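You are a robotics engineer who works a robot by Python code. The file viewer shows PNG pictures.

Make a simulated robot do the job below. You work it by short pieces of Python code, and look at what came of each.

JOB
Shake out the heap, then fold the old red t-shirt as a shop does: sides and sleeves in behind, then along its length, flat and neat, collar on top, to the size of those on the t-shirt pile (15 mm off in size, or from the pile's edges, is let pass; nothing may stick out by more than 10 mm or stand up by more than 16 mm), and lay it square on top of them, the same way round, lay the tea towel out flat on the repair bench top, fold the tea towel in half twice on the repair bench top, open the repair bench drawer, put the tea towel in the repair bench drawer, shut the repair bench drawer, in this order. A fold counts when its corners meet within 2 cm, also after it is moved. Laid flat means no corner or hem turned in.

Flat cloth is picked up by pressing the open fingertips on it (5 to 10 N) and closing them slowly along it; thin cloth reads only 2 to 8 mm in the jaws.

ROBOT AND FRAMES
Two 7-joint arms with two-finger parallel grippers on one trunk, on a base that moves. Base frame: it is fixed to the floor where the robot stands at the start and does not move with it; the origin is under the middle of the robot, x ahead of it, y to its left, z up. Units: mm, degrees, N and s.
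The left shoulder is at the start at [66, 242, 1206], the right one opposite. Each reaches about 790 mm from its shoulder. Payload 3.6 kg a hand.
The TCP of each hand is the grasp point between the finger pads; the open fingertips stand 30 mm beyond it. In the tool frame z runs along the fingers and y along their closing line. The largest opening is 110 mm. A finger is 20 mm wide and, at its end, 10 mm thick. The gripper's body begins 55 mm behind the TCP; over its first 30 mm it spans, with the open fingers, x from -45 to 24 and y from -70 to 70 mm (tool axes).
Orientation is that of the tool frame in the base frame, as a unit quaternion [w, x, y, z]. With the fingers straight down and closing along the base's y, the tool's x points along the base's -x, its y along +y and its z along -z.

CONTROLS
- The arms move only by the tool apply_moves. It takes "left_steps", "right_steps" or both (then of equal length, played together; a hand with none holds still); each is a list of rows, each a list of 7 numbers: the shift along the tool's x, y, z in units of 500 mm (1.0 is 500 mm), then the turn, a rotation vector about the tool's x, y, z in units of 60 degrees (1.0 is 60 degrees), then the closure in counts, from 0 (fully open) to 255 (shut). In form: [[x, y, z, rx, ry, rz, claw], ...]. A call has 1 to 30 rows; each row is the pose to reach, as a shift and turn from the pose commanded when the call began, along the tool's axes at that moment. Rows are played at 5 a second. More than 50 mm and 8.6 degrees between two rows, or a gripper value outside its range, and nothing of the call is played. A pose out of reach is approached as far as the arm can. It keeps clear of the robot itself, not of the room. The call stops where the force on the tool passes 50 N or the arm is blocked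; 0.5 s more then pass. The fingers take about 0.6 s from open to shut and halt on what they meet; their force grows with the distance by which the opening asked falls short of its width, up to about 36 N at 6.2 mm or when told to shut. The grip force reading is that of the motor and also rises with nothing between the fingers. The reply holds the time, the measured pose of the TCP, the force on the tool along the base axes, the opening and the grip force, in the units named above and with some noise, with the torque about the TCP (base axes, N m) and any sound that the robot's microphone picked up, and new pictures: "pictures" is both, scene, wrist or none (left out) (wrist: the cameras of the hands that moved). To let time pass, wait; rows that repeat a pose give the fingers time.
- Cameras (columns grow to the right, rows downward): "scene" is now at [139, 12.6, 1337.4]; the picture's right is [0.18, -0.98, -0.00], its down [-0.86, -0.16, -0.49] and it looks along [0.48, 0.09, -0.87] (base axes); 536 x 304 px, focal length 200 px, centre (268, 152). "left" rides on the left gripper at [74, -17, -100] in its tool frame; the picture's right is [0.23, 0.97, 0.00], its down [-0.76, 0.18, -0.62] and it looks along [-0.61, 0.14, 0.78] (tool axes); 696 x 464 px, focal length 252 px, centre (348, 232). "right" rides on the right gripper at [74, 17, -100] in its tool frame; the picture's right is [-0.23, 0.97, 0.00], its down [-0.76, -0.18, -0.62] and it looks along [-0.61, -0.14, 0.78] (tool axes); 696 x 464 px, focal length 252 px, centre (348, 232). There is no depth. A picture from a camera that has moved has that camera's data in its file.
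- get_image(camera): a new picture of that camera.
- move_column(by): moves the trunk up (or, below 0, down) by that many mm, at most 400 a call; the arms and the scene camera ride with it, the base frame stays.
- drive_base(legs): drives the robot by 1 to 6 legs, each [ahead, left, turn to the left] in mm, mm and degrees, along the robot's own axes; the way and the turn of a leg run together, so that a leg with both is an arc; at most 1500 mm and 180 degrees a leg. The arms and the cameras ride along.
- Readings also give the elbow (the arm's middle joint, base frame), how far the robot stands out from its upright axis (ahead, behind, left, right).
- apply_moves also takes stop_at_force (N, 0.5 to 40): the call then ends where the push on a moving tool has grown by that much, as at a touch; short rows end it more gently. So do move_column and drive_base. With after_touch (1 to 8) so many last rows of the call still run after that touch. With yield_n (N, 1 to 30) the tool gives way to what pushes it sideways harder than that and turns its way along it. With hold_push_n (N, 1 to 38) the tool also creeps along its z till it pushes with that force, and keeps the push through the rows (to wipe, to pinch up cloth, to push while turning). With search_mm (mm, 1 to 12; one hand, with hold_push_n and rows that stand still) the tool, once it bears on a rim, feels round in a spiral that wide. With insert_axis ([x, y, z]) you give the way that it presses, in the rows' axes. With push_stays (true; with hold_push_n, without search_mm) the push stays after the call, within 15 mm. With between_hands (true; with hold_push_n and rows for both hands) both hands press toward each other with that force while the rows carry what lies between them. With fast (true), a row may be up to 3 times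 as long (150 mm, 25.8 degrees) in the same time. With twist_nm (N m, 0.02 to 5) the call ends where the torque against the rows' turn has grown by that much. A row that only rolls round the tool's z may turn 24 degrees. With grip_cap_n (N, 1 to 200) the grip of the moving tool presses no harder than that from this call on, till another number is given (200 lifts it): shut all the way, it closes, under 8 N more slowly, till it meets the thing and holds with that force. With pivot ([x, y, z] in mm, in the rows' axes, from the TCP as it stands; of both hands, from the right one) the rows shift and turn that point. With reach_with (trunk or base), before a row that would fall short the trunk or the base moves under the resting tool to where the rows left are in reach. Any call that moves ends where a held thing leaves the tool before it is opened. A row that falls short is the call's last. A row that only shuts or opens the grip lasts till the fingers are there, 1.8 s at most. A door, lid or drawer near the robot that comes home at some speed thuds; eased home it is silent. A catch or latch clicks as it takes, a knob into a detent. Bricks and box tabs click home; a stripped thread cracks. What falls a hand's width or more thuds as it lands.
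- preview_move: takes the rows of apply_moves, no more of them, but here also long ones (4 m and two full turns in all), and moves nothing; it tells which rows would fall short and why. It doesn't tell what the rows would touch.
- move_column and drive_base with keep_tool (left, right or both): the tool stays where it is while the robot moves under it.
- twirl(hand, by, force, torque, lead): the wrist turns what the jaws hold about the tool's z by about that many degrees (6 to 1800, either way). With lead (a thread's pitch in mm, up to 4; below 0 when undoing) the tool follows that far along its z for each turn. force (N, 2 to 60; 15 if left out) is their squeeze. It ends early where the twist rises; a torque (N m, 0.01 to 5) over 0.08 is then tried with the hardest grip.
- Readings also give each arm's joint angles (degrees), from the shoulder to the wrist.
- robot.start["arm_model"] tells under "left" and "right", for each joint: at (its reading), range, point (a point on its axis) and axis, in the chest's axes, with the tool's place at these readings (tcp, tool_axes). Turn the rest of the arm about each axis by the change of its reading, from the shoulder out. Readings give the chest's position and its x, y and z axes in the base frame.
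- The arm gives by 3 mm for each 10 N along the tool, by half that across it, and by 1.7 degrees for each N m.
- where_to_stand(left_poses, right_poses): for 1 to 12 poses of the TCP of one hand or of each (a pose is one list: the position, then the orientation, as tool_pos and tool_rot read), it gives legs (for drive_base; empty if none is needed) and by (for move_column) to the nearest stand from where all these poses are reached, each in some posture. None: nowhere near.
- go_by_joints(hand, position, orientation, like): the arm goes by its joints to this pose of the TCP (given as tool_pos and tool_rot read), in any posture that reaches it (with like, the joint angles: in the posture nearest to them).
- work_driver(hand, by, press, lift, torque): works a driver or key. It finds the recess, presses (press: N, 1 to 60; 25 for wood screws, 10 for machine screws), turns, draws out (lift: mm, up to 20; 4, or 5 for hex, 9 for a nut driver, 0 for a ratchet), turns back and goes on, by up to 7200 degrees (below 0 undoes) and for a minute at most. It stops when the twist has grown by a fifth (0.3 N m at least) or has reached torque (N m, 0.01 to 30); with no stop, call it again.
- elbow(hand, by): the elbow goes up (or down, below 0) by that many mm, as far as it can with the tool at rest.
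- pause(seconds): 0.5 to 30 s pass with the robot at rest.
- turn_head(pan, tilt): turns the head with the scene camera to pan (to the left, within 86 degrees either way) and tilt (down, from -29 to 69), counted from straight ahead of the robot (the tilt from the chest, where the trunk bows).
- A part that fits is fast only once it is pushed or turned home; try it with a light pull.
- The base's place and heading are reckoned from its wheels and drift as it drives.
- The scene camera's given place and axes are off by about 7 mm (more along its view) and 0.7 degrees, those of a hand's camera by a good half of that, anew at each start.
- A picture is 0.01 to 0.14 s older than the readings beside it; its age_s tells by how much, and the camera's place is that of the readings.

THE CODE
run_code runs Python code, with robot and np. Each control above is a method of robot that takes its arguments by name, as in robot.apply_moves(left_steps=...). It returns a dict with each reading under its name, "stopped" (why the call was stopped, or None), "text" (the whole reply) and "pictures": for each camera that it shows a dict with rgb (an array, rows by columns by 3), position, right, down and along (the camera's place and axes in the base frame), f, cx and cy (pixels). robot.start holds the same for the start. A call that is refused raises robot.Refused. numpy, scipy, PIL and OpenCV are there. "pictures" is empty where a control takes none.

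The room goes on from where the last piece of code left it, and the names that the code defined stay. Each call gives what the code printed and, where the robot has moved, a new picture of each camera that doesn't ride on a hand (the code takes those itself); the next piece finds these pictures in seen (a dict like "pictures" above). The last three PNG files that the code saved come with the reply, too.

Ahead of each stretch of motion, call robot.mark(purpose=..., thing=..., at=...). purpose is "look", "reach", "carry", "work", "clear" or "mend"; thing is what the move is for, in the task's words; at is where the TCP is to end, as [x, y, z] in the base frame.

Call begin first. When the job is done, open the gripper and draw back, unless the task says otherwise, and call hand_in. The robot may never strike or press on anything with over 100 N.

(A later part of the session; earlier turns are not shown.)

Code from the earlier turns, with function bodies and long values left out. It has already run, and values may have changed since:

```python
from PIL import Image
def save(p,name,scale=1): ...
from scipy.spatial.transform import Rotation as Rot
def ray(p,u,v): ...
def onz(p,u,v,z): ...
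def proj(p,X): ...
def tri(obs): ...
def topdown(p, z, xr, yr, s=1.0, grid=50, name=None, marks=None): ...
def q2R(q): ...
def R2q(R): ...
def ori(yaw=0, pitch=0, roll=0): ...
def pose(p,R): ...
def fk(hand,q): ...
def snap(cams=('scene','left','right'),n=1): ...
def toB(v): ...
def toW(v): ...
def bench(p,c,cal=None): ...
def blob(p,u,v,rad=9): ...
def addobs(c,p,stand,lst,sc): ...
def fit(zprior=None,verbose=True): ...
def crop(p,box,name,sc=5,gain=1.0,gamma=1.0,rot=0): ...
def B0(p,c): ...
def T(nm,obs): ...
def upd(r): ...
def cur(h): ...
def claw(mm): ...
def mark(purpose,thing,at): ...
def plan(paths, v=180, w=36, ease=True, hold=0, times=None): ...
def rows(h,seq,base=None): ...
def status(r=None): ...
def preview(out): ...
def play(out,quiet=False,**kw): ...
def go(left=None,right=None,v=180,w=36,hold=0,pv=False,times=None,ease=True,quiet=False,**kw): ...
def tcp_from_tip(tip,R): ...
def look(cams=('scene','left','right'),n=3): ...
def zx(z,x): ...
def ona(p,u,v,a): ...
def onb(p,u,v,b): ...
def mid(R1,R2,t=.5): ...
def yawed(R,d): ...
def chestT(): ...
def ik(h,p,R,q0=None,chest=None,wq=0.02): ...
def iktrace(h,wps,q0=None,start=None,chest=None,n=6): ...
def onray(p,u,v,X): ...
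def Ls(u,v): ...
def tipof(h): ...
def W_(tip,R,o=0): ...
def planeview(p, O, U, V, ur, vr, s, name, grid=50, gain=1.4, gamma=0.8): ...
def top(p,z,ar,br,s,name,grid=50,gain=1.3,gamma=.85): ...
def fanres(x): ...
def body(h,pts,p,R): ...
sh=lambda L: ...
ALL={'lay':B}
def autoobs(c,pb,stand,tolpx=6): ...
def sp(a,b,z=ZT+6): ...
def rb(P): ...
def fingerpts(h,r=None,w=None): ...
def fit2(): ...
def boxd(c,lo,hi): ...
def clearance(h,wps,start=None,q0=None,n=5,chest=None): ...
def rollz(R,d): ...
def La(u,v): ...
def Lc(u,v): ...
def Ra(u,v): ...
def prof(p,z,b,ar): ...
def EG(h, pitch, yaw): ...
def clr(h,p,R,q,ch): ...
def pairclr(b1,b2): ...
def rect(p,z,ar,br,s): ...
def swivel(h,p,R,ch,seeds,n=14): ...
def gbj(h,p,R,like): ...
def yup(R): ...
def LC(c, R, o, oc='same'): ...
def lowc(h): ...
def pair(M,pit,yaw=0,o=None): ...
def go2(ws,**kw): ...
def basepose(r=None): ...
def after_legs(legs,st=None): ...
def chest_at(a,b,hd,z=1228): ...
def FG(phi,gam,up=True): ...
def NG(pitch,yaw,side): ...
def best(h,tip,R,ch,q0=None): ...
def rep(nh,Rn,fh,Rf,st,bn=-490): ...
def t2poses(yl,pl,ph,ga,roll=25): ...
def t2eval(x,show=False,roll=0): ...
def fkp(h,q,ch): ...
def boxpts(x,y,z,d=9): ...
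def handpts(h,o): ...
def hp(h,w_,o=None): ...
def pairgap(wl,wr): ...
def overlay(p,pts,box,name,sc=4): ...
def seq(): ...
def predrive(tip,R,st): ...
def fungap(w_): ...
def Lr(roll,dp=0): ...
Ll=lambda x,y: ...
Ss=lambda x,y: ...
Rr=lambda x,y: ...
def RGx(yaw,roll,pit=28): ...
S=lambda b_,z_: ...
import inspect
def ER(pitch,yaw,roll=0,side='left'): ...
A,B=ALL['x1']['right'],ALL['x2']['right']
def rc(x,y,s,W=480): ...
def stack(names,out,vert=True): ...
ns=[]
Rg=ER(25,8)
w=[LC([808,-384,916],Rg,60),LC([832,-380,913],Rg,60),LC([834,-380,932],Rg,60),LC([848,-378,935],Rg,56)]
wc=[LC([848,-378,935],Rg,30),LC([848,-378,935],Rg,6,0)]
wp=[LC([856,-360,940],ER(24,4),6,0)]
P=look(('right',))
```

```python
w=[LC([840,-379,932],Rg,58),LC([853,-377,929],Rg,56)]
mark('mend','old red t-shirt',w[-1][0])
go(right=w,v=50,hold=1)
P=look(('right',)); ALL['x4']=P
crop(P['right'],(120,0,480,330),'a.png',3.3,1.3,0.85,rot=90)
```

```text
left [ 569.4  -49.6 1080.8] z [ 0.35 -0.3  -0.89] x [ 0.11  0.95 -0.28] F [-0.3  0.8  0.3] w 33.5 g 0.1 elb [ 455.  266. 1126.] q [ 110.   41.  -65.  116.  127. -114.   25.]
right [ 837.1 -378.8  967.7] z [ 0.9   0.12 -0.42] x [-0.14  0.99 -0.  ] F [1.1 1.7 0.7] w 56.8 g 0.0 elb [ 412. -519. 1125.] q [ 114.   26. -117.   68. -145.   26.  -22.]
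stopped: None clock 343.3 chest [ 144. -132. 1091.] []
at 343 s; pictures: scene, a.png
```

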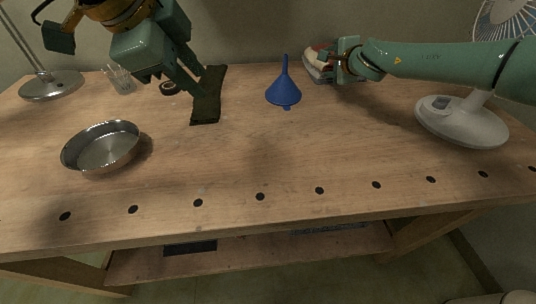

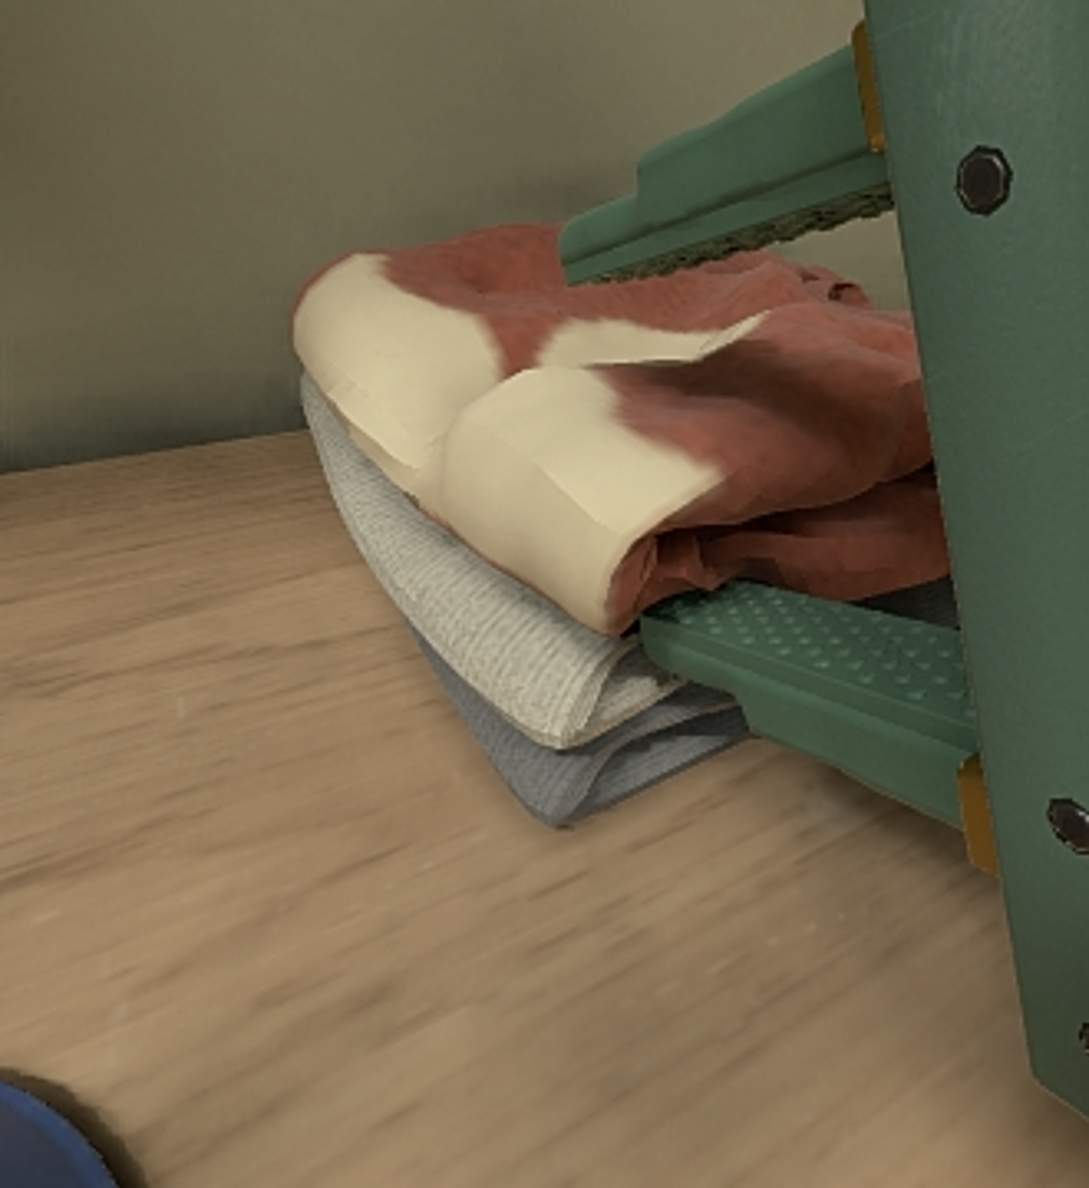

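```python
B=ALL['x4']['right']
for z in (945,950,955,960): print(onz(B,*rc(722,470,3.3),z).round(), onz(B,*rc(615,635,3.3),z-22).round())
c=lowc('right'); print(c)
wc=[LC(c+[0,0,2],Rg,30),LC(c+[0,0,3],Rg,6,0)]
mark('mend','old red t-shirt',wc[-1][0])
go(right=wc,v=35,hold=2)
P=look(('right',)); ALL['x5']=P
crop(P['right'],(120,0,480,330),'a.png',3.3,1.3,0.85,rot=90)
```

```text
[ 862. -390.  945.] [ 851. -363.  923.]
[ 855. -385.  950.] [ 845. -361.  928.]
[ 847. -381.  955.] [ 840. -359.  933.]
[ 840. -376.  960.] [ 835. -356.  938.]
[ 852.28358884 -376.75657548  929.32882414]
left [ 569.4  -49.5 1080.8] z [ 0.35 -0.3  -0.89] x [ 0.11  0.95 -0.28] F [-0.4  0.8  0.3] w 33.5 g 0.0 elb [ 455.  266. 1126.] q [ 110.   41.  -65.  116.  127. -114.   25.]
right [ 826.1 -380.7  947.2] z [ 0.9   0.13 -0.42] x [-0.14  0.99  0.  ] F [1.4 1.4 1.3] w 6.9 g 23.4 elb [ 407. -531. 1110.] q [ 111.   29. -115.   71. -152.   28.  -19.]
stopped: None clock 344.6 chest [ 144. -132. 1091.] []
at 345 s; pictures: scene, a.png
```

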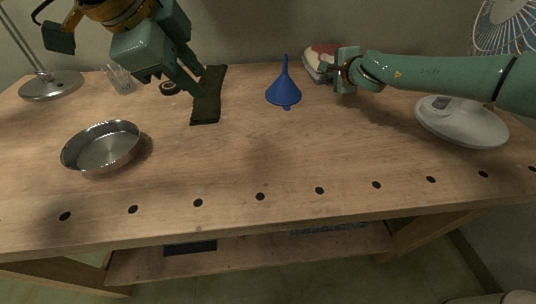

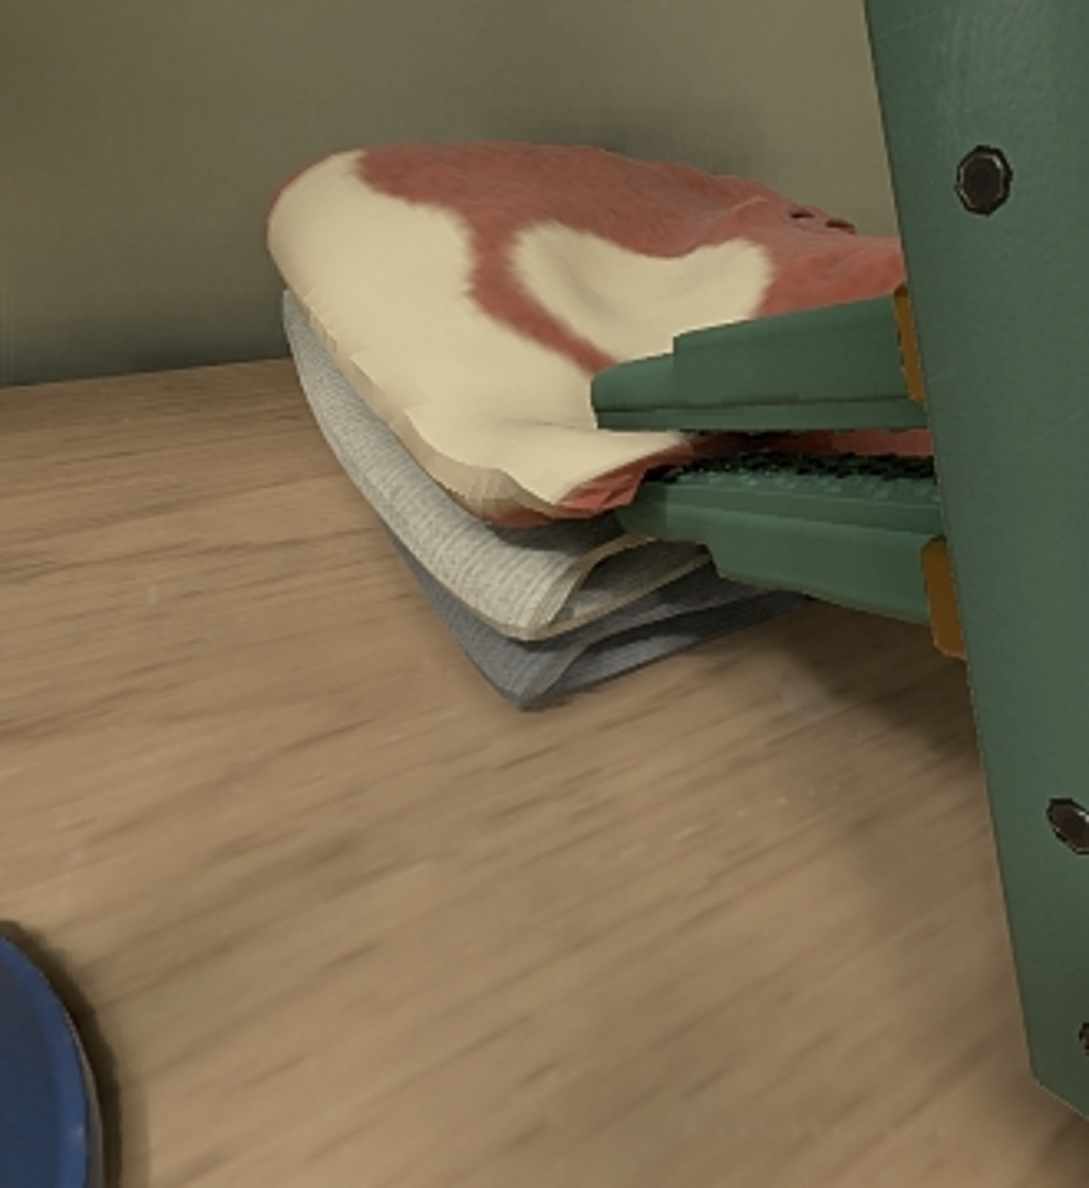

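```python
c=lowc('right'); print(c)
wp=[LC(c+[0,8,6],ER(24,7),7,0),LC(c+[0,17,2],ER(24,6),7,0)]
clearance('right',wp,n=2)
mark('mend','old red t-shirt',wp[-1][0])
go(right=wp,v=30,hold=1)
P=look(); ALL['x6']=P
crop(P['right'],(120,0,480,330),'a.png',3.3,1.3,0.85,rot=90)
planeview(P['right'],[840,0,0],[0,-1,0],[0,0,1],(290,520),(875,1020),5,'b.png',20)
u,v=proj(P['scene'],[900,-420,930])[:2]
crop(P['scene'],(int(u)-55,int(v)-35,int(u)+55,int(v)+40),'c.png',11,1.3,0.85)
```

```text
[ 851.55392402 -376.96186307  931.41843386]
right [ 826. -372.  953.] q [ 111.   28. -113.   72. -156.   31.  -18.] err 0.0 elb [ 409. -527. 1109.] fan/funnel/bench/other [ 73.  53.  22. 159.]
right [ 826. -363.  949.] q [ 110.   27. -113.   72. -158.   34.  -16.] err 0.0 elb [ 413. -521. 1106.] fan/funnel/bench/other [ 79.  45.  20. 159.]
left [ 569.5  -49.5 1080.7] z [ 0.35 -0.3  -0.89] x [ 0.11  0.95 -0.28] F [-0.3  0.7  0.2] w 33.5 g 0.1 elb [ 455.  266. 1126.] q [ 110.   41.  -65.  116.  127. -114.   25.]
right [ 826.7 -362.4  949.1] z [ 0.91  0.09 -0.41] x [-0.1  1.  -0. ] F [1.4 1.1 0.6] w 6.9 g 22.9 elb [ 414. -520. 1106.] q [ 110.   27. -113.   72. -158.   34.  -17.]
stopped: None clock 346.4 chest [ 144. -132. 1091.] []
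at 347 s; pictures: scene, a.png, b.png, c.png
```

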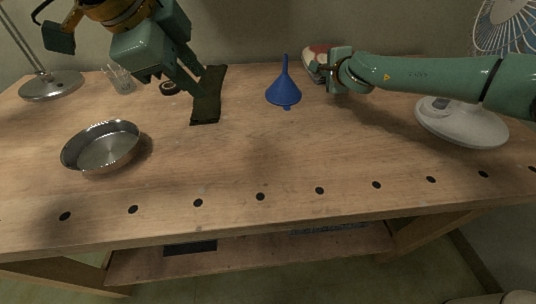

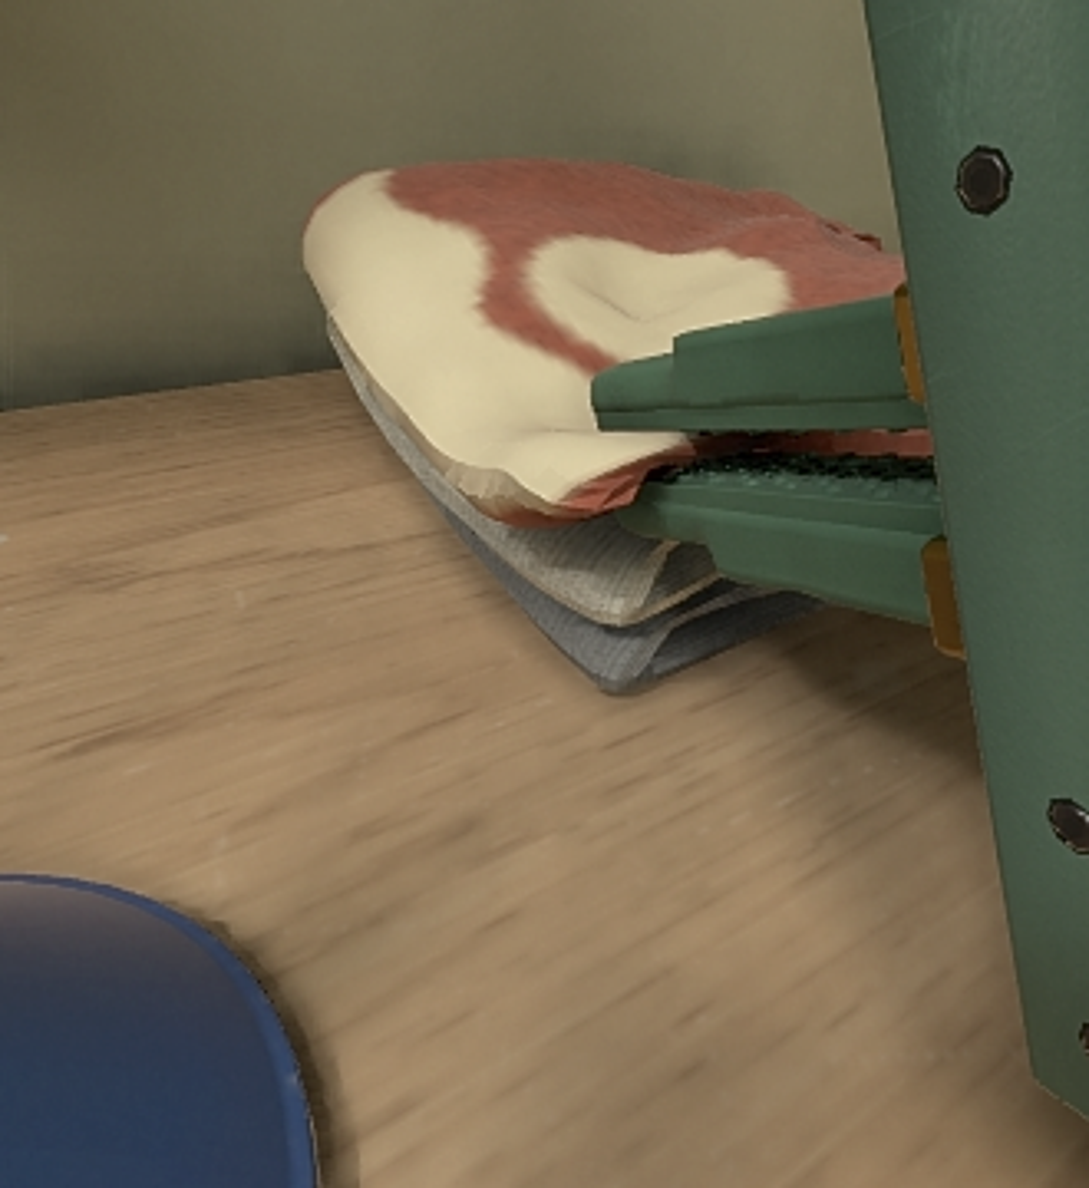

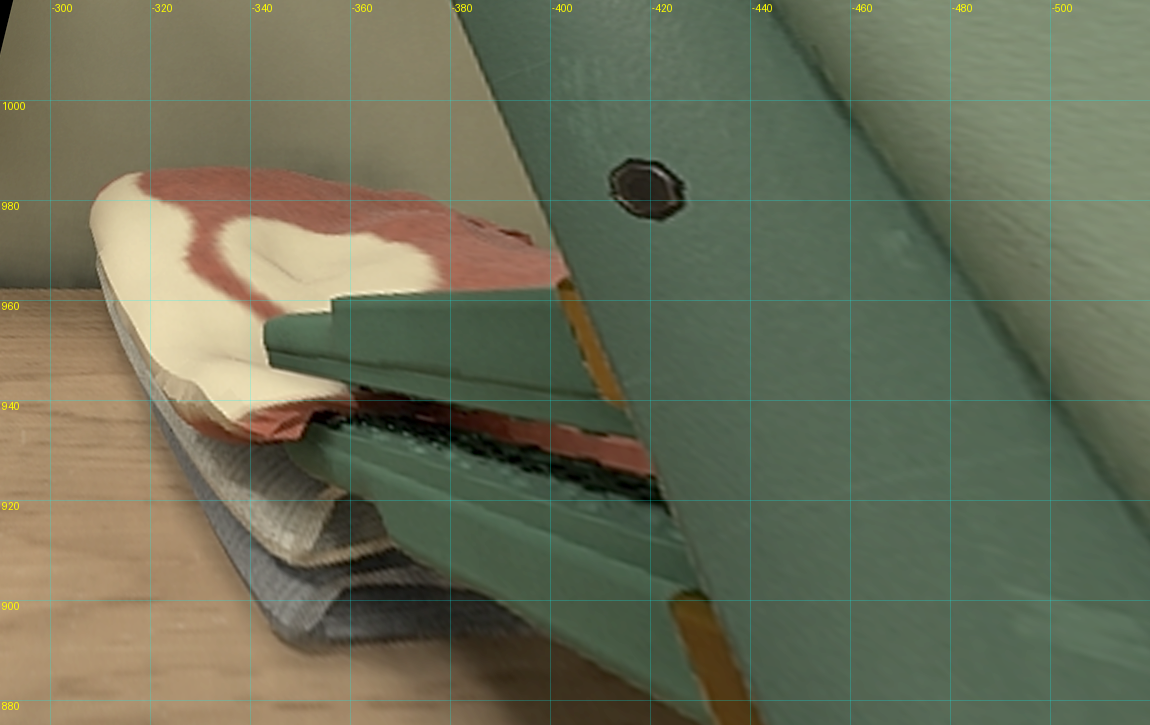

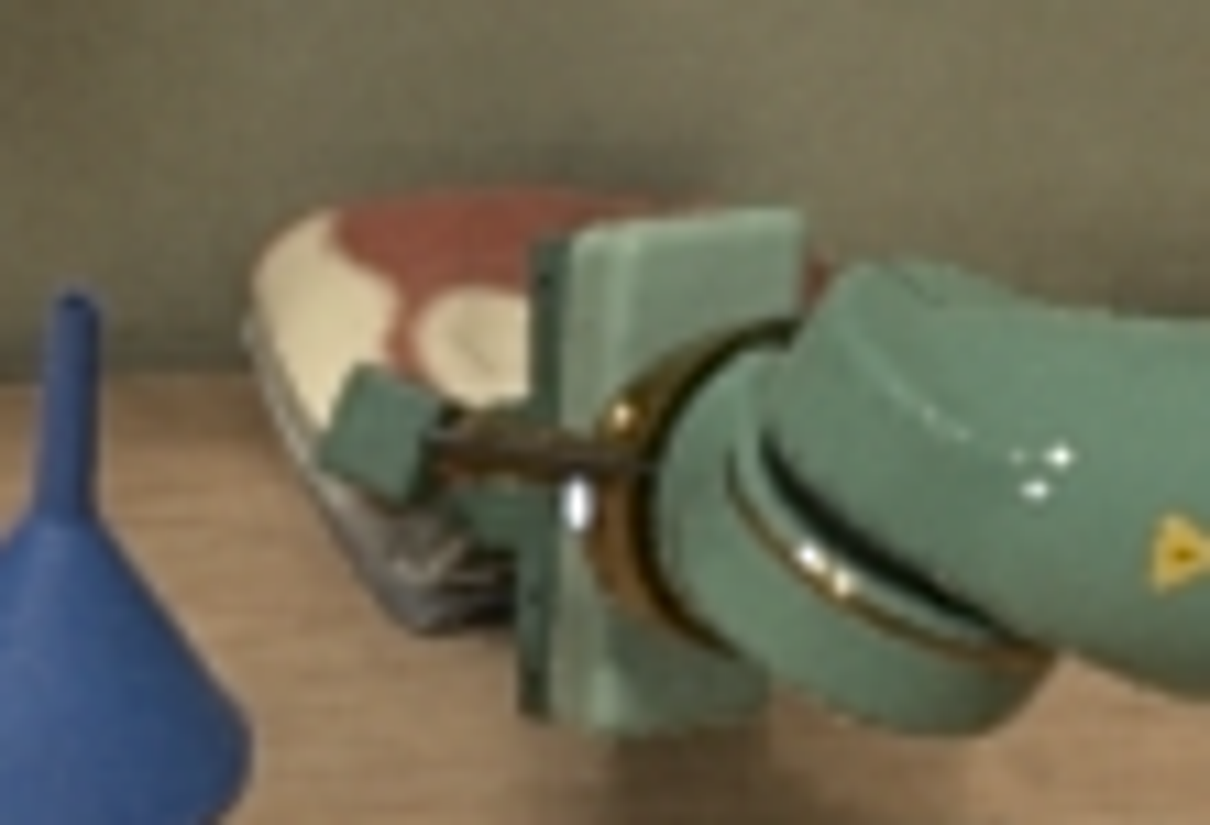

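```python
c=lowc('right'); print(c)
Rr=ER(25,6); zr=Rr.apply([0,0,1])
c1=c+[1,-3,-4]
w=[LC(c1,Rr,7,0),LC(c1,Rr,30),LC(c1+[-16,-2,-3],Rr,34),LC(c1+[-34,-6,0],Rr,34),LC([785,-395,950],ER(27,8),50)]
clearance('right',w,n=2)
go(right=w,times=[0.3,0.5,0.4,0.3,0.6],pv=True)
mark('clear','old red t-shirt',w[-1][0])
go(right=w,times=[0.3,0.5,0.4,0.3,0.6],hold=1)
P=look(); ALL['x7']=P
crop(P['right'],(180,20,480,330),'a.png',4,1.3,0.85,rot=90)
planeview(P['right'],[840,0,0],[0,-1,0],[0,0,1],(290,540),(875,1020),5,'b.png',20)
u,v=proj(P['scene'],[900,-420,930])[:2]
crop(P['scene'],(int(u)-55,int(v)-35,int(u)+55,int(v)+40),'c.png',11,1.3,0.85)
```

```text
[ 852.50106028 -359.88780308  933.66310538]
right [ 828. -366.  946.] q [ 110.   27. -113.   71. -155.   33.  -18.] err 0.0 elb [ 414. -519. 1106.] fan/funnel/bench/other [ 81.  44.  18. 157.]
right [ 833. -365.  956.] q [ 112.   26. -114.   69. -152.   32.  -20.] err 0.0 elb [ 416. -515. 1113.] fan/funnel/bench/other [ 81.  41.  24. 152.]
right [ 818. -367.  955.] q [ 112.   29. -114.   75. -156.   35.  -18.] err 0.0 elb [ 408. -529. 1114.] fan/funnel/bench/other [ 77.  47.  28. 160.]
right [ 800. -371.  958.] q [ 113.   32. -113.   81. -159.   38.  -17.] err 0.0 elb [ 398. -545. 1118.] fan/funnel/bench/other [ 72.  62.  29. 170.]
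right [ 770. -397.  986.] q [ 120.   39. -117.   89. -150.   36.  -23.] err 0.0 elb [ 369. -576. 1146.] fan/funnel/bench/other [ 60.  94.  46. 179.]
rows 11
PREVIEW every row is in reach
left [ 569.4  -49.5 1080.8] z [ 0.35 -0.3  -0.89] x [ 0.11  0.95 -0.28] F [-0.4  0.9  0.3] w 33.5 g 0.0 elb [ 455.  266. 1126.] q [ 110.   41.  -65.  116.  127. -114.   25.]
right [ 769.1 -397.5  985. ] z [ 0.88  0.12 -0.45] x [-0.14  0.99  0.  ] F [1.4 1.4 0.7] w 49.8 g 0.3 elb [ 368. -576. 1147.] q [ 121.   39. -118.   90. -151.   36.  -22.]
stopped: None clock 349.4 chest [ 144. -132. 1091.] []
at 349 s; pictures: scene, a.png, b.png, c.png
```

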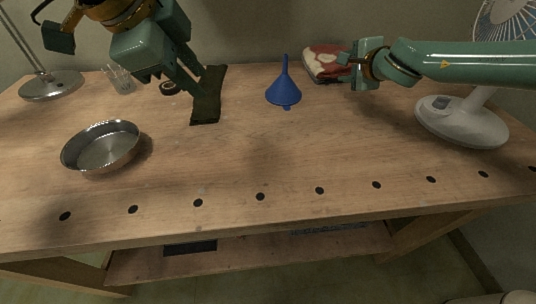

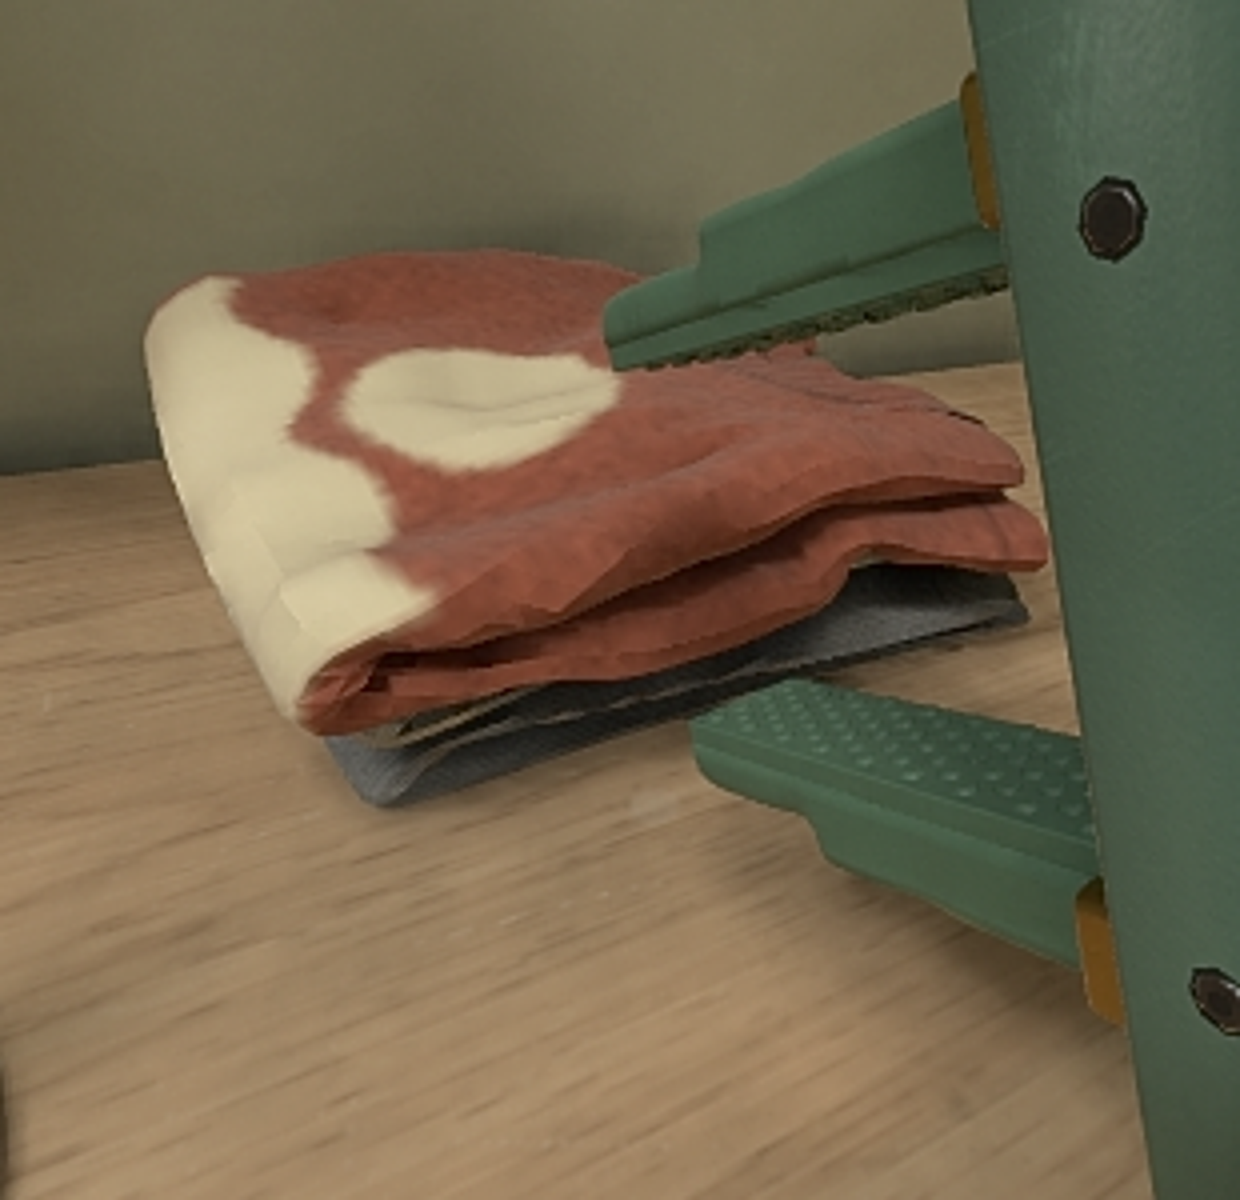

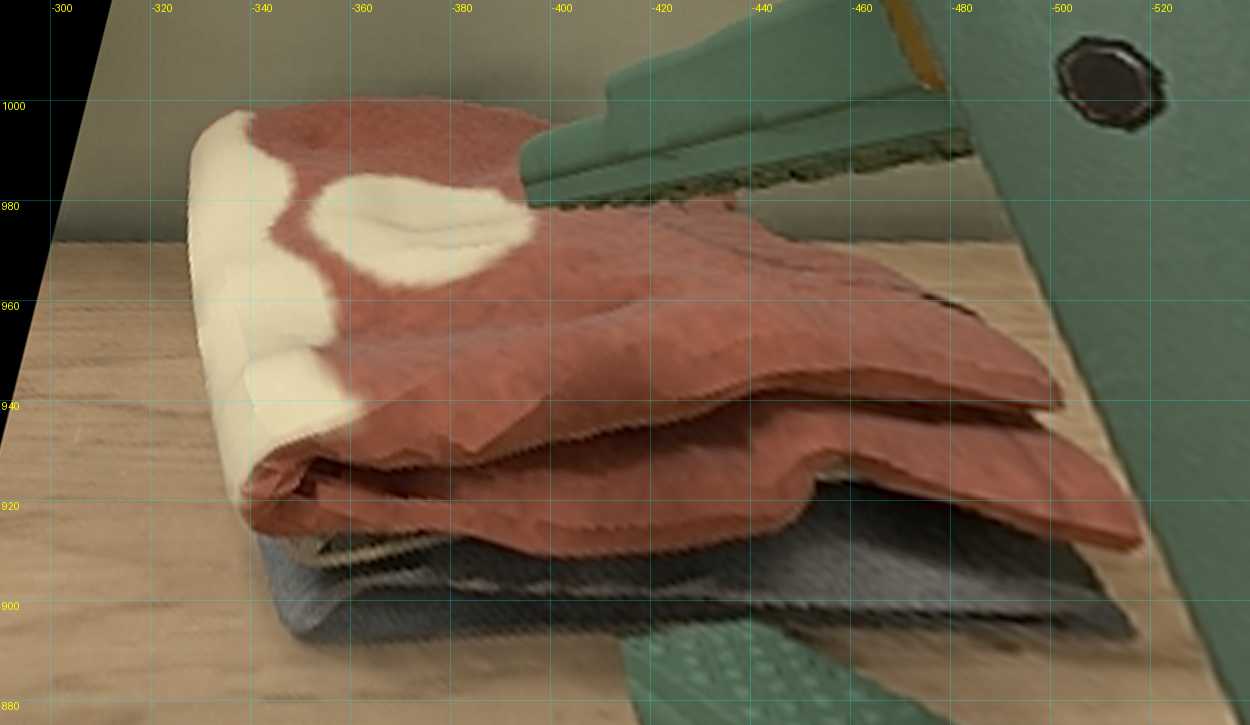

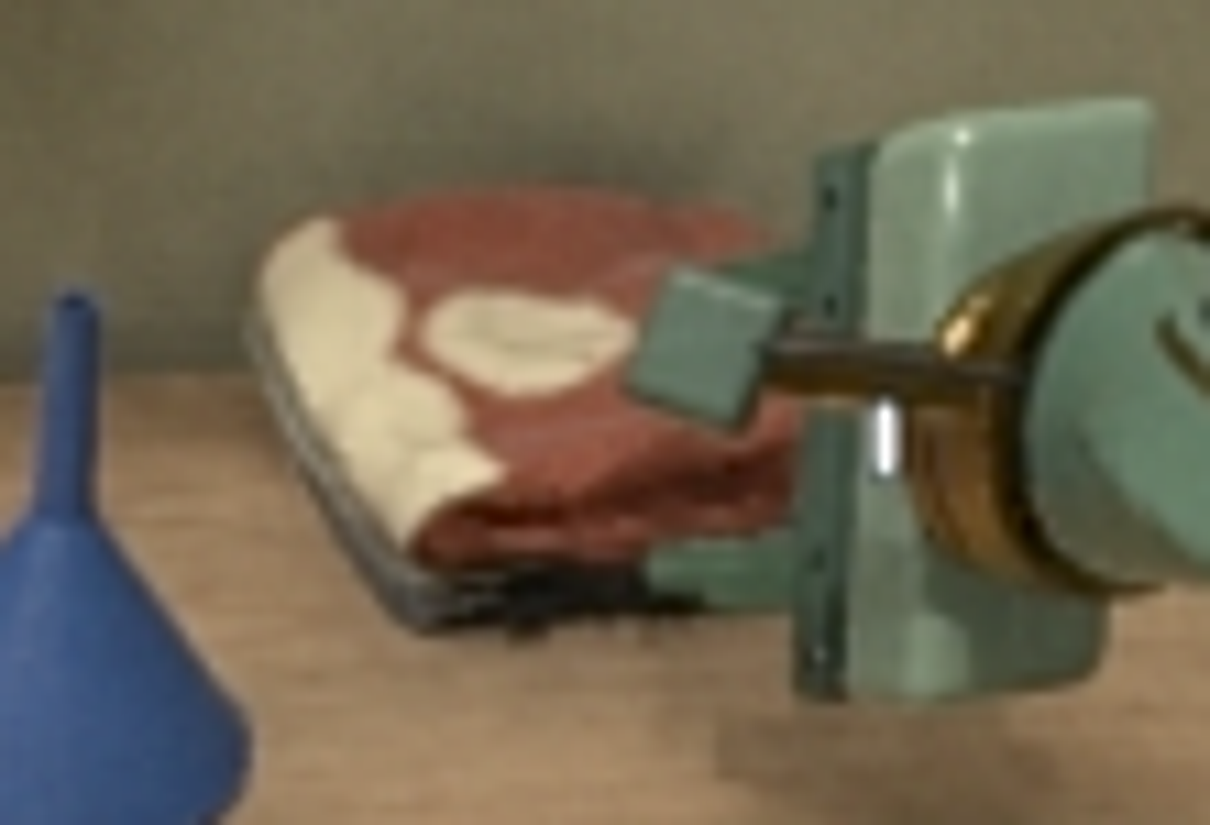

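```python
def toolof(p,h='right'):
    s=1 if h=='right' else -1
    Mt=np.array([[-0.23*s,0.97,0],[-0.76,-0.18*s,-0.62],[-0.61,-0.14*s,0.78]]).T
    Mw=np.array([p['right'],p['down'],p['along']]).T
    U,_,Vt=np.linalg.svd(Mw@np.linalg.inv(Mt)); R=Rot.from_matrix(U@Vt)
    return p['position']-R.apply([74,17*s,-100]),R
for k in ('p0','p8','t5','x7'):
    t_,R_=toolof(ALL[k]['right']); print(k,t_.round(),R_.apply([0,0,1]).round(2),R_.apply([1,0,0]).round(2))
t8,R8=toolof(ALL['p8']['right'])
p0,R0=cur('right')
w=[(p0+(t8-p0)*0.45+[-15,0,25],mid(R0,R8,0.45),25),(t8,R8,0)]
clearance('right',w,n=5)
go(right=w,v=120,pv=True)
top(ALL['p8']['right'],935,(790,1040),(-570,-290),4,'a.png',grid=20)
```

```text
p0 [ 848. -424. 1053.] [ 0.67  0.13 -0.73] [ 0.74 -0.06  0.67]
p8 [ 843. -427. 1062.] [ 0.64  0.01 -0.76] [0.76 0.   0.64]
t5 [ 943. -379. 1118.] [ 0.71  0.17 -0.68] [ 0.7  -0.17  0.69]
x7 [ 769. -397.  985.] [ 0.88  0.13 -0.45] [-0.14  0.99  0.01]
right [ 788. -411. 1045.] q [ 124.   34. -109.   78. -128.   53.  -11.] err 0.0 elb [ 382. -551. 1169.] fan/funnel/bench/other [ 60. 117.  71. 127.]
right [ 843. -427. 1062.] q [ 117.   11.  -97.   24. -105.   71.  -12.] err 0.0 elb [ 437. -436. 1153.] fan/funnel/bench/other [ 68. 115. 138. 108.]
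rows 14
PREVIEW every row is in reach
at 349 s; pictures: scene, a.png
```

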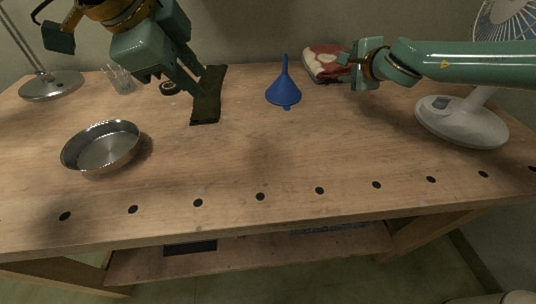

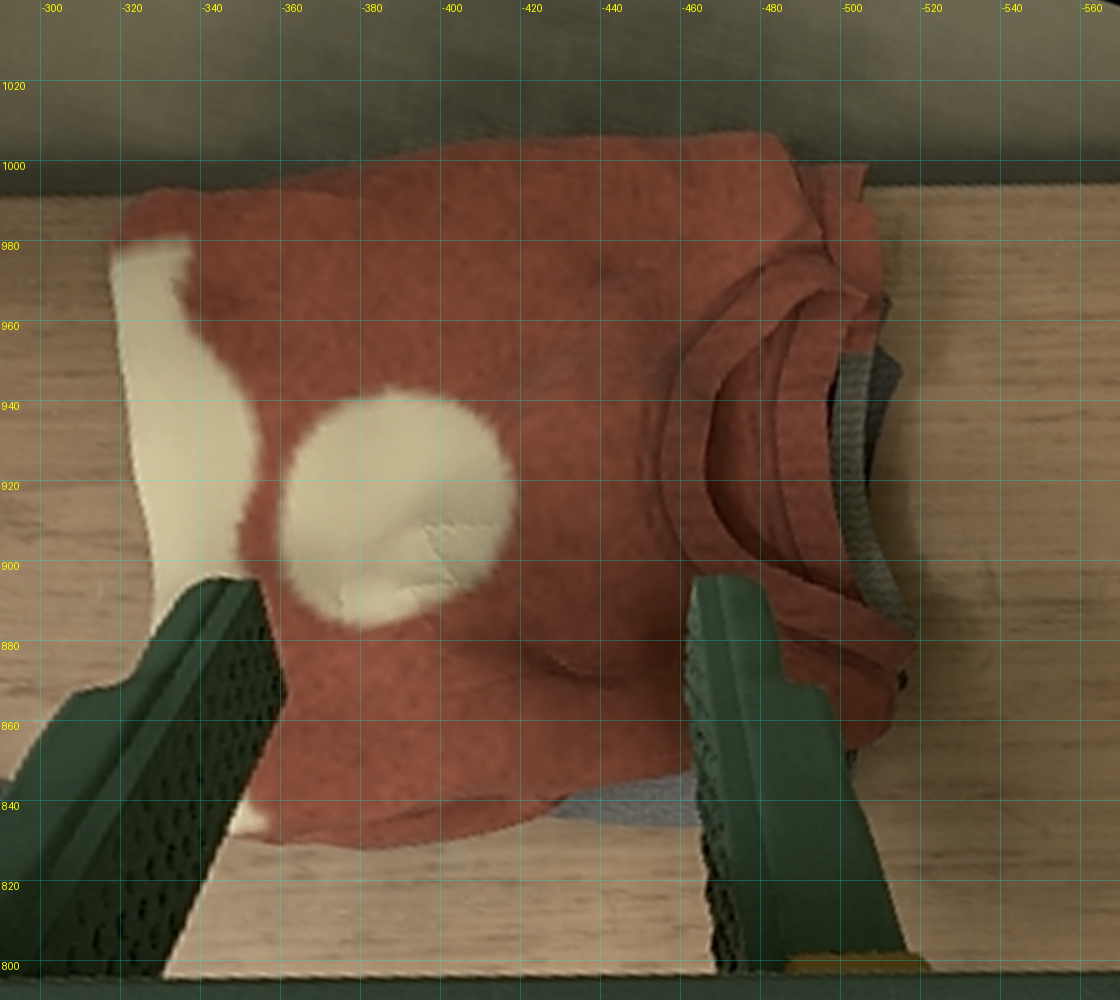

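```python
Rv=FG(90,63); cam=np.array([825,-440,1155.]); tv=cam-Rv.apply([74,17,-100]); print(tv)
w=[(p0+(tv-p0)*0.45+[-15,0,25],mid(R0,Rv,0.45),25),(tv,Rv,0)]
clearance('right',w,n=5)
go(right=w,v=120,pv=True)
```

```text
[ 804.46456718 -423.         1032.3040506 ]
right [ 770. -409. 1031.] q [ 126.   33. -112.   80. -127.   60.  -13.] err 0.0 elb [ 382. -547. 1178.] fan/funnel/bench/other [ 62. 116.  70. 127.]
right [ 804. -423. 1032.] q [ 119.   13. -103.   30. -104.   84.  -13.] err 0.0 elb [ 433. -448. 1157.] fan/funnel/bench/other [ 75. 110. 132. 114.]
rows 15
PREVIEW every row is in reach
at 349 s; pictures: scene
```

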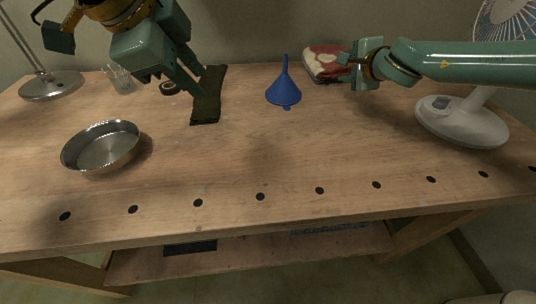

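```python
mark('look','old red t-shirt',tv)
go(right=w,v=140,w=40,hold=1)
P=look(); ALL['x8']=P
top(P['right'],935,(790,1040),(-570,-290),4,'a.png',grid=20)
u,v=proj(P['scene'],[900,-420,930])[:2]
crop(P['scene'],(int(u)-55,int(v)-35,int(u)+55,int(v)+40),'c.png',11,1.3,0.85)
```

```text
left [ 569.5  -49.8 1080.8] z [ 0.35 -0.3  -0.89] x [ 0.11  0.95 -0.28] F [-0.3  0.8  0.4] w 33.5 g 0.0 elb [ 456.  266. 1126.] q [ 110.   41.  -65.  116.  127. -114.   25.]
right [ 804.3 -422.7 1032.9] z [ 0.46  0.   -0.89] x [0.89 0.   0.46] F [0.7 0.1 0.4] w 0.0 g 27.8 elb [ 432. -451. 1158.] q [ 119.   13. -103.   31. -104.   84.  -12.]
stopped: None clock 352.7 chest [ 144. -132. 1091.] []
at 353 s; pictures: scene, a.png, c.png
```

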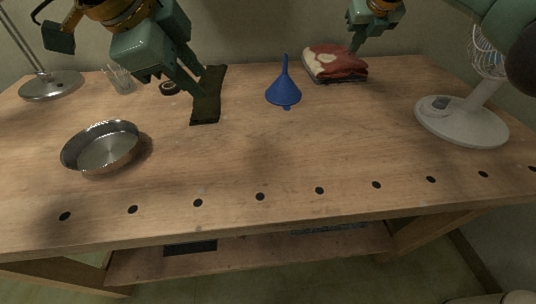

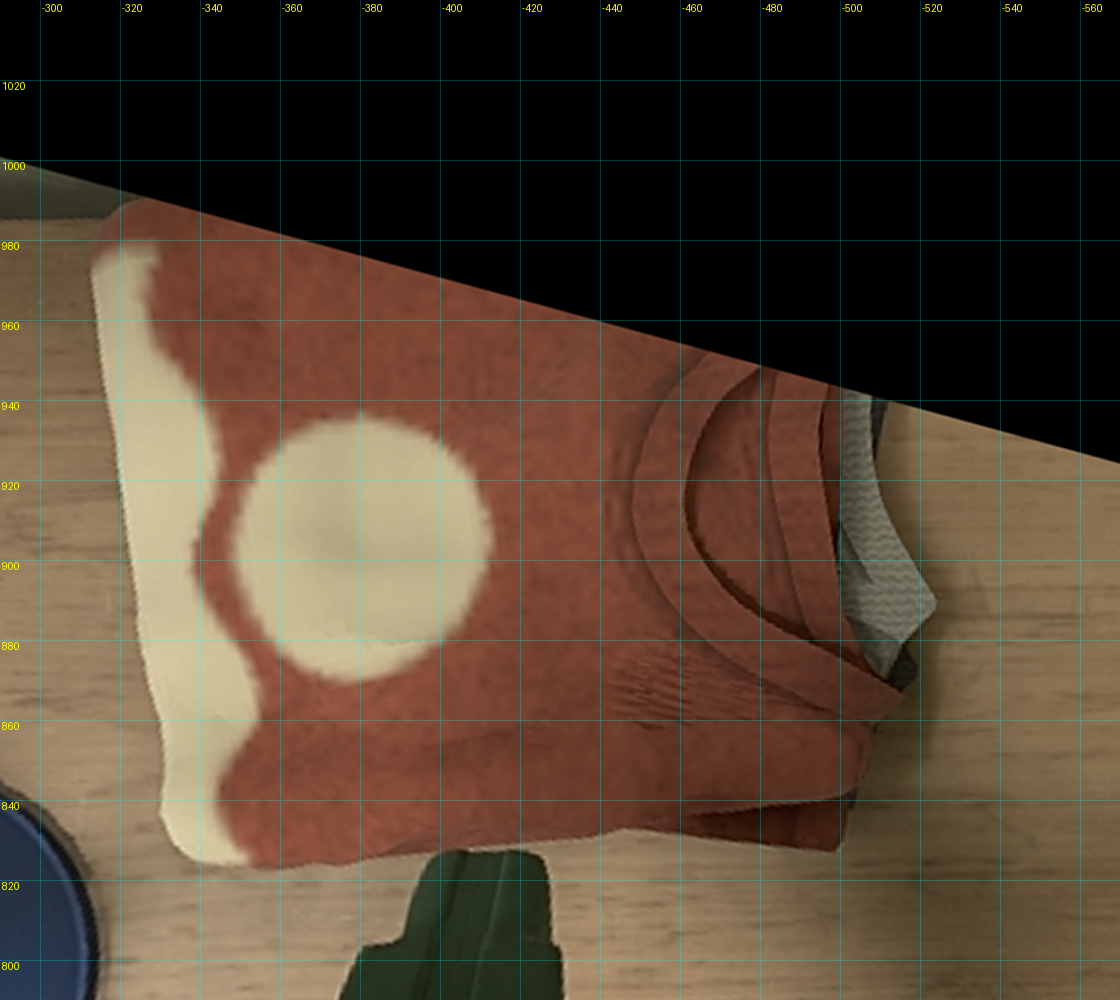

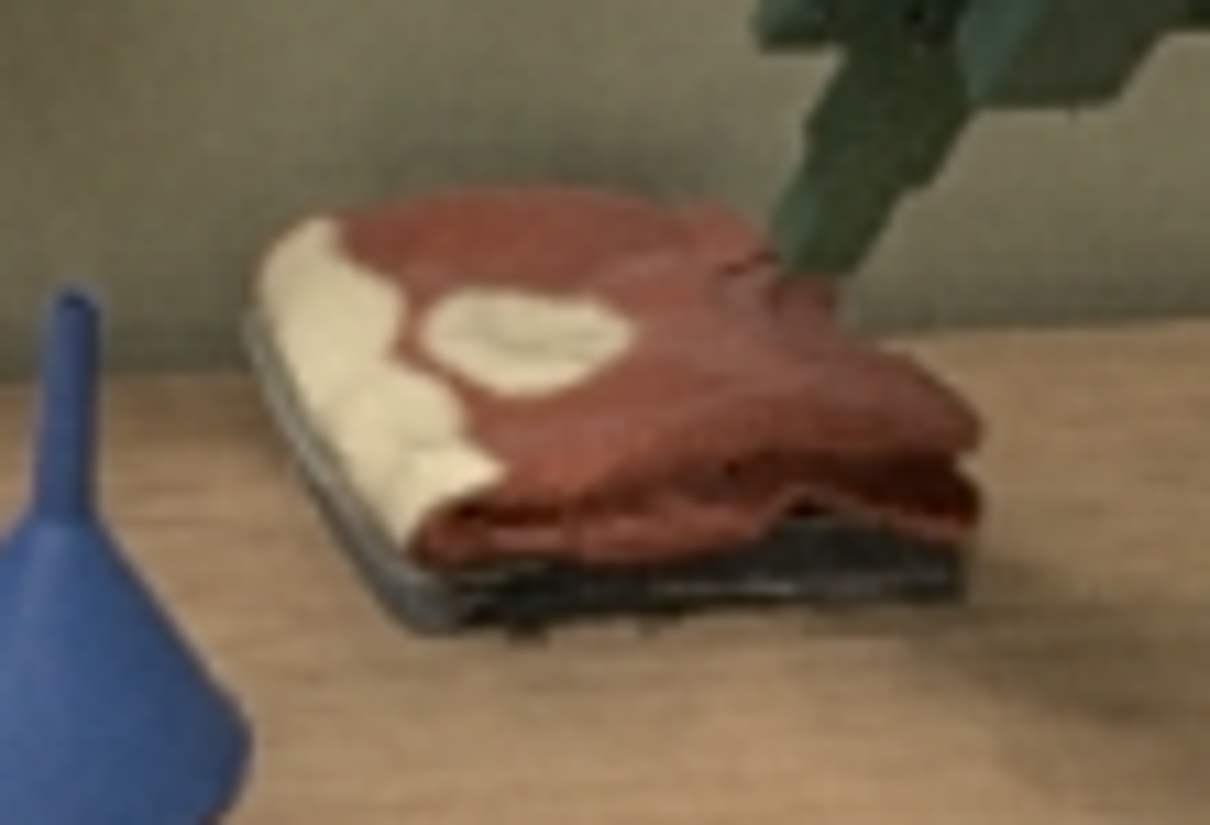

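```python
import cv2
from scipy import ndimage as ndi
def creamsd(p):
    a=p['rgb'].astype(float); a=ndi.gaussian_filter(a,(0.6,0.6,0))
    return a[...,1]/(a[...,0]+1)   # g/r: red ~0.55, cream ~0.93
def heights(A,B,zr=(925,980),step=6):
    gA,gB=creamsd(A),creamsd(B)
    cs,_=cv2.findContours((gA>0.76).astype(np.uint8),cv2.RETR_LIST,cv2.CHAIN_APPROX_NONE)
    out=[]
    gy,gx=np.gradient(gA)
    for c in cs:
        for (u,v) in c[::step,0]:
            X=onz(A,u,v,945)
            if not(835<X[0]<1000 and -430<X[1]<-325): continue
            n=np.array([gx[v,u],gy[v,u]]); 
            if np.linalg.norm(n)<0.03: continue
            n/=np.linalg.norm(n)
            uu,vv=np.array([u,v])+n*(0.76-gA[v,u])/np.hypot(gx[v,u],gy[v,u])
            zs=np.arange(*zr,0.5); val=[]
            for z in zs:
                q=proj(B,onz(A,uu,vv,z)); q1=proj(B,onz(A,uu+2*n[0],vv+2*n[1],z)); q2=proj(B,onz(A,uu-2*n[0],vv-2*n[1],z))
                f=lambda q:ndi.map_coordinates(gB,[[q[1]],[q[0]]],order=1)[0]
                val.append((f(q)-0.76,f(q1)-f(q2)))
            val=np.array(val); k=[i for i in range(len(zs)-1) if val[i,0]*val[i+1,0]<=0 and val[i,1]>0.06 and abs(val[i,0]-val[i+1,0])>0.012]
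            if len(k)==1: out.append(onz(A,uu,vv,zs[k[0]]))
    return np.array(out)
H=heights(ALL['x8']['right'],ALL['x7']['right'])
print(H.round())
B=ALL['x7']['right']; print(B['position'])
```

```text
[[ 928. -385.  951.]
 [ 926. -380.  952.]
 [ 926. -374.  952.]
 [ 926. -360.  938.]
 [ 886. -358.  951.]
 [ 881. -360.  950.]
 [ 876. -364.  950.]
 [ 873. -368.  949.]
 [ 870. -372.  948.]
 [ 869. -377.  948.]
 [ 868. -382.  948.]
 [ 868. -388.  950.]
 [ 876. -404.  953.]
 [ 880. -408.  952.]
 [ 885. -409.  950.]
 [ 889. -411.  948.]
 [ 894. -412.  946.]
 [ 899. -413.  942.]
 [ 905. -413.  938.]
 [ 923. -403.  950.]
 [ 925. -398.  950.]
 [ 926. -394.  950.]
 [ 927. -390.  951.]
 [ 928. -385.  951.]
 [ 838. -356.  962.]
 [ 842. -355.  960.]
 [ 847. -356.  957.]
 [ 851. -357.  954.]
 [ 856. -359.  950.]
 [ 861. -359.  948.]
 [ 866. -359.  947.]
 [ 871. -358.  948.]
 [ 876. -355.  950.]
 [ 881. -351.  950.]
 [ 887. -347.  950.]
 [ 887. -352.  964.]
 [ 891. -352.  965.]
 [ 895. -352.  964.]
 [ 900. -353.  962.]
 [ 905. -353.  959.]
 [ 910. -354.  958.]
 [ 914. -354.  956.]
 [ 918. -354.  957.]
 [ 923. -353.  956.]
 [ 928. -350.  956.]
 [ 933. -347.  956.]
 [ 937. -344.  957.]
 [ 939. -342.  959.]
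 [ 942. -341.  961.]
 [ 943. -343.  966.]
 [ 956. -343.  962.]]
[ 678.10613074 -335.11515085 1045.67379417]
at 353 s; pictures: none, as the robot has not moved
```

```python
for k in ALL:
    v=ALL[k]
    if isinstance(v,dict):
      for h in ('left','right'):
        if h in v:
          try:
            u=proj(v[h],[920,-420,920]); d=np.linalg.norm(v[h]['position']-np.array([920,-420,920]))
            if 0<u[0]<696 and 0<u[1]<464 and d<560 and k[0] not in 'px': print(k,h,np.round(v[h]['position']),np.round(u),round(d))
          except Exception as e: pass
top(ALL['t4']['right'],912,(790,1040),(-570,-290),4,'a.png',grid=20)
top(ALL['t5']['right'],912,(790,1040),(-570,-290),4,'b.png',grid=20)
```

```text
lay left [ 646.  -26. 1073.] [422. 380.] 503
lay2 left [ 650.  -37. 1056.] [405. 361.] 488
g4 left [ 377. -366. 1036.] [245. 389.] 558
h0 left [ 505. -113. 1047.] [576. 336.] 532
h6 left [ 478. -190. 1111.] [346. 142.] 534
h6 right [ 473. -463. 1115.] [332.  38.] 490
m1 left [ 524. -164. 1008.] [620. 321.] 480
m2 left [ 493. -153. 1037.] [621. 308.] 517
m3 left [ 475. -145. 1044.] [623. 302.] 537
m4 left [ 521. -168.  990.] [630. 336.] 477
m4 right [ 441. -500. 1026.] [ 20. 280.] 498
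m5 right [ 441. -500. 1026.] [ 20. 281.] 498
t4 left [ 494. -184. 1099.] [357.  40.] 519
t4 right [ 643. -345. 1233.] [477.   3.] 425
t5 left [ 777. -261. 1099.] [234.  96.] 279
t5 right [ 924. -425. 1233.] [451. 251.] 313
t6 left [ 793. -307. 1036.] [297. 107.] 206
t6 right [ 945. -512. 1135.] [344. 280.] 236
t7 left [ 793. -338.  975.] [355.  58.] 161
t7 right [ 945. -543. 1082.] [281. 298.] 205
t8 left [ 757. -331.  986.] [359.  30.] 197
t8 right [ 947. -537. 1077.] [276. 302.] 197
q0 right [ 796. -418. 1038.] [233.  16.] 171
at 353 s; pictures: a.png, b.png
```

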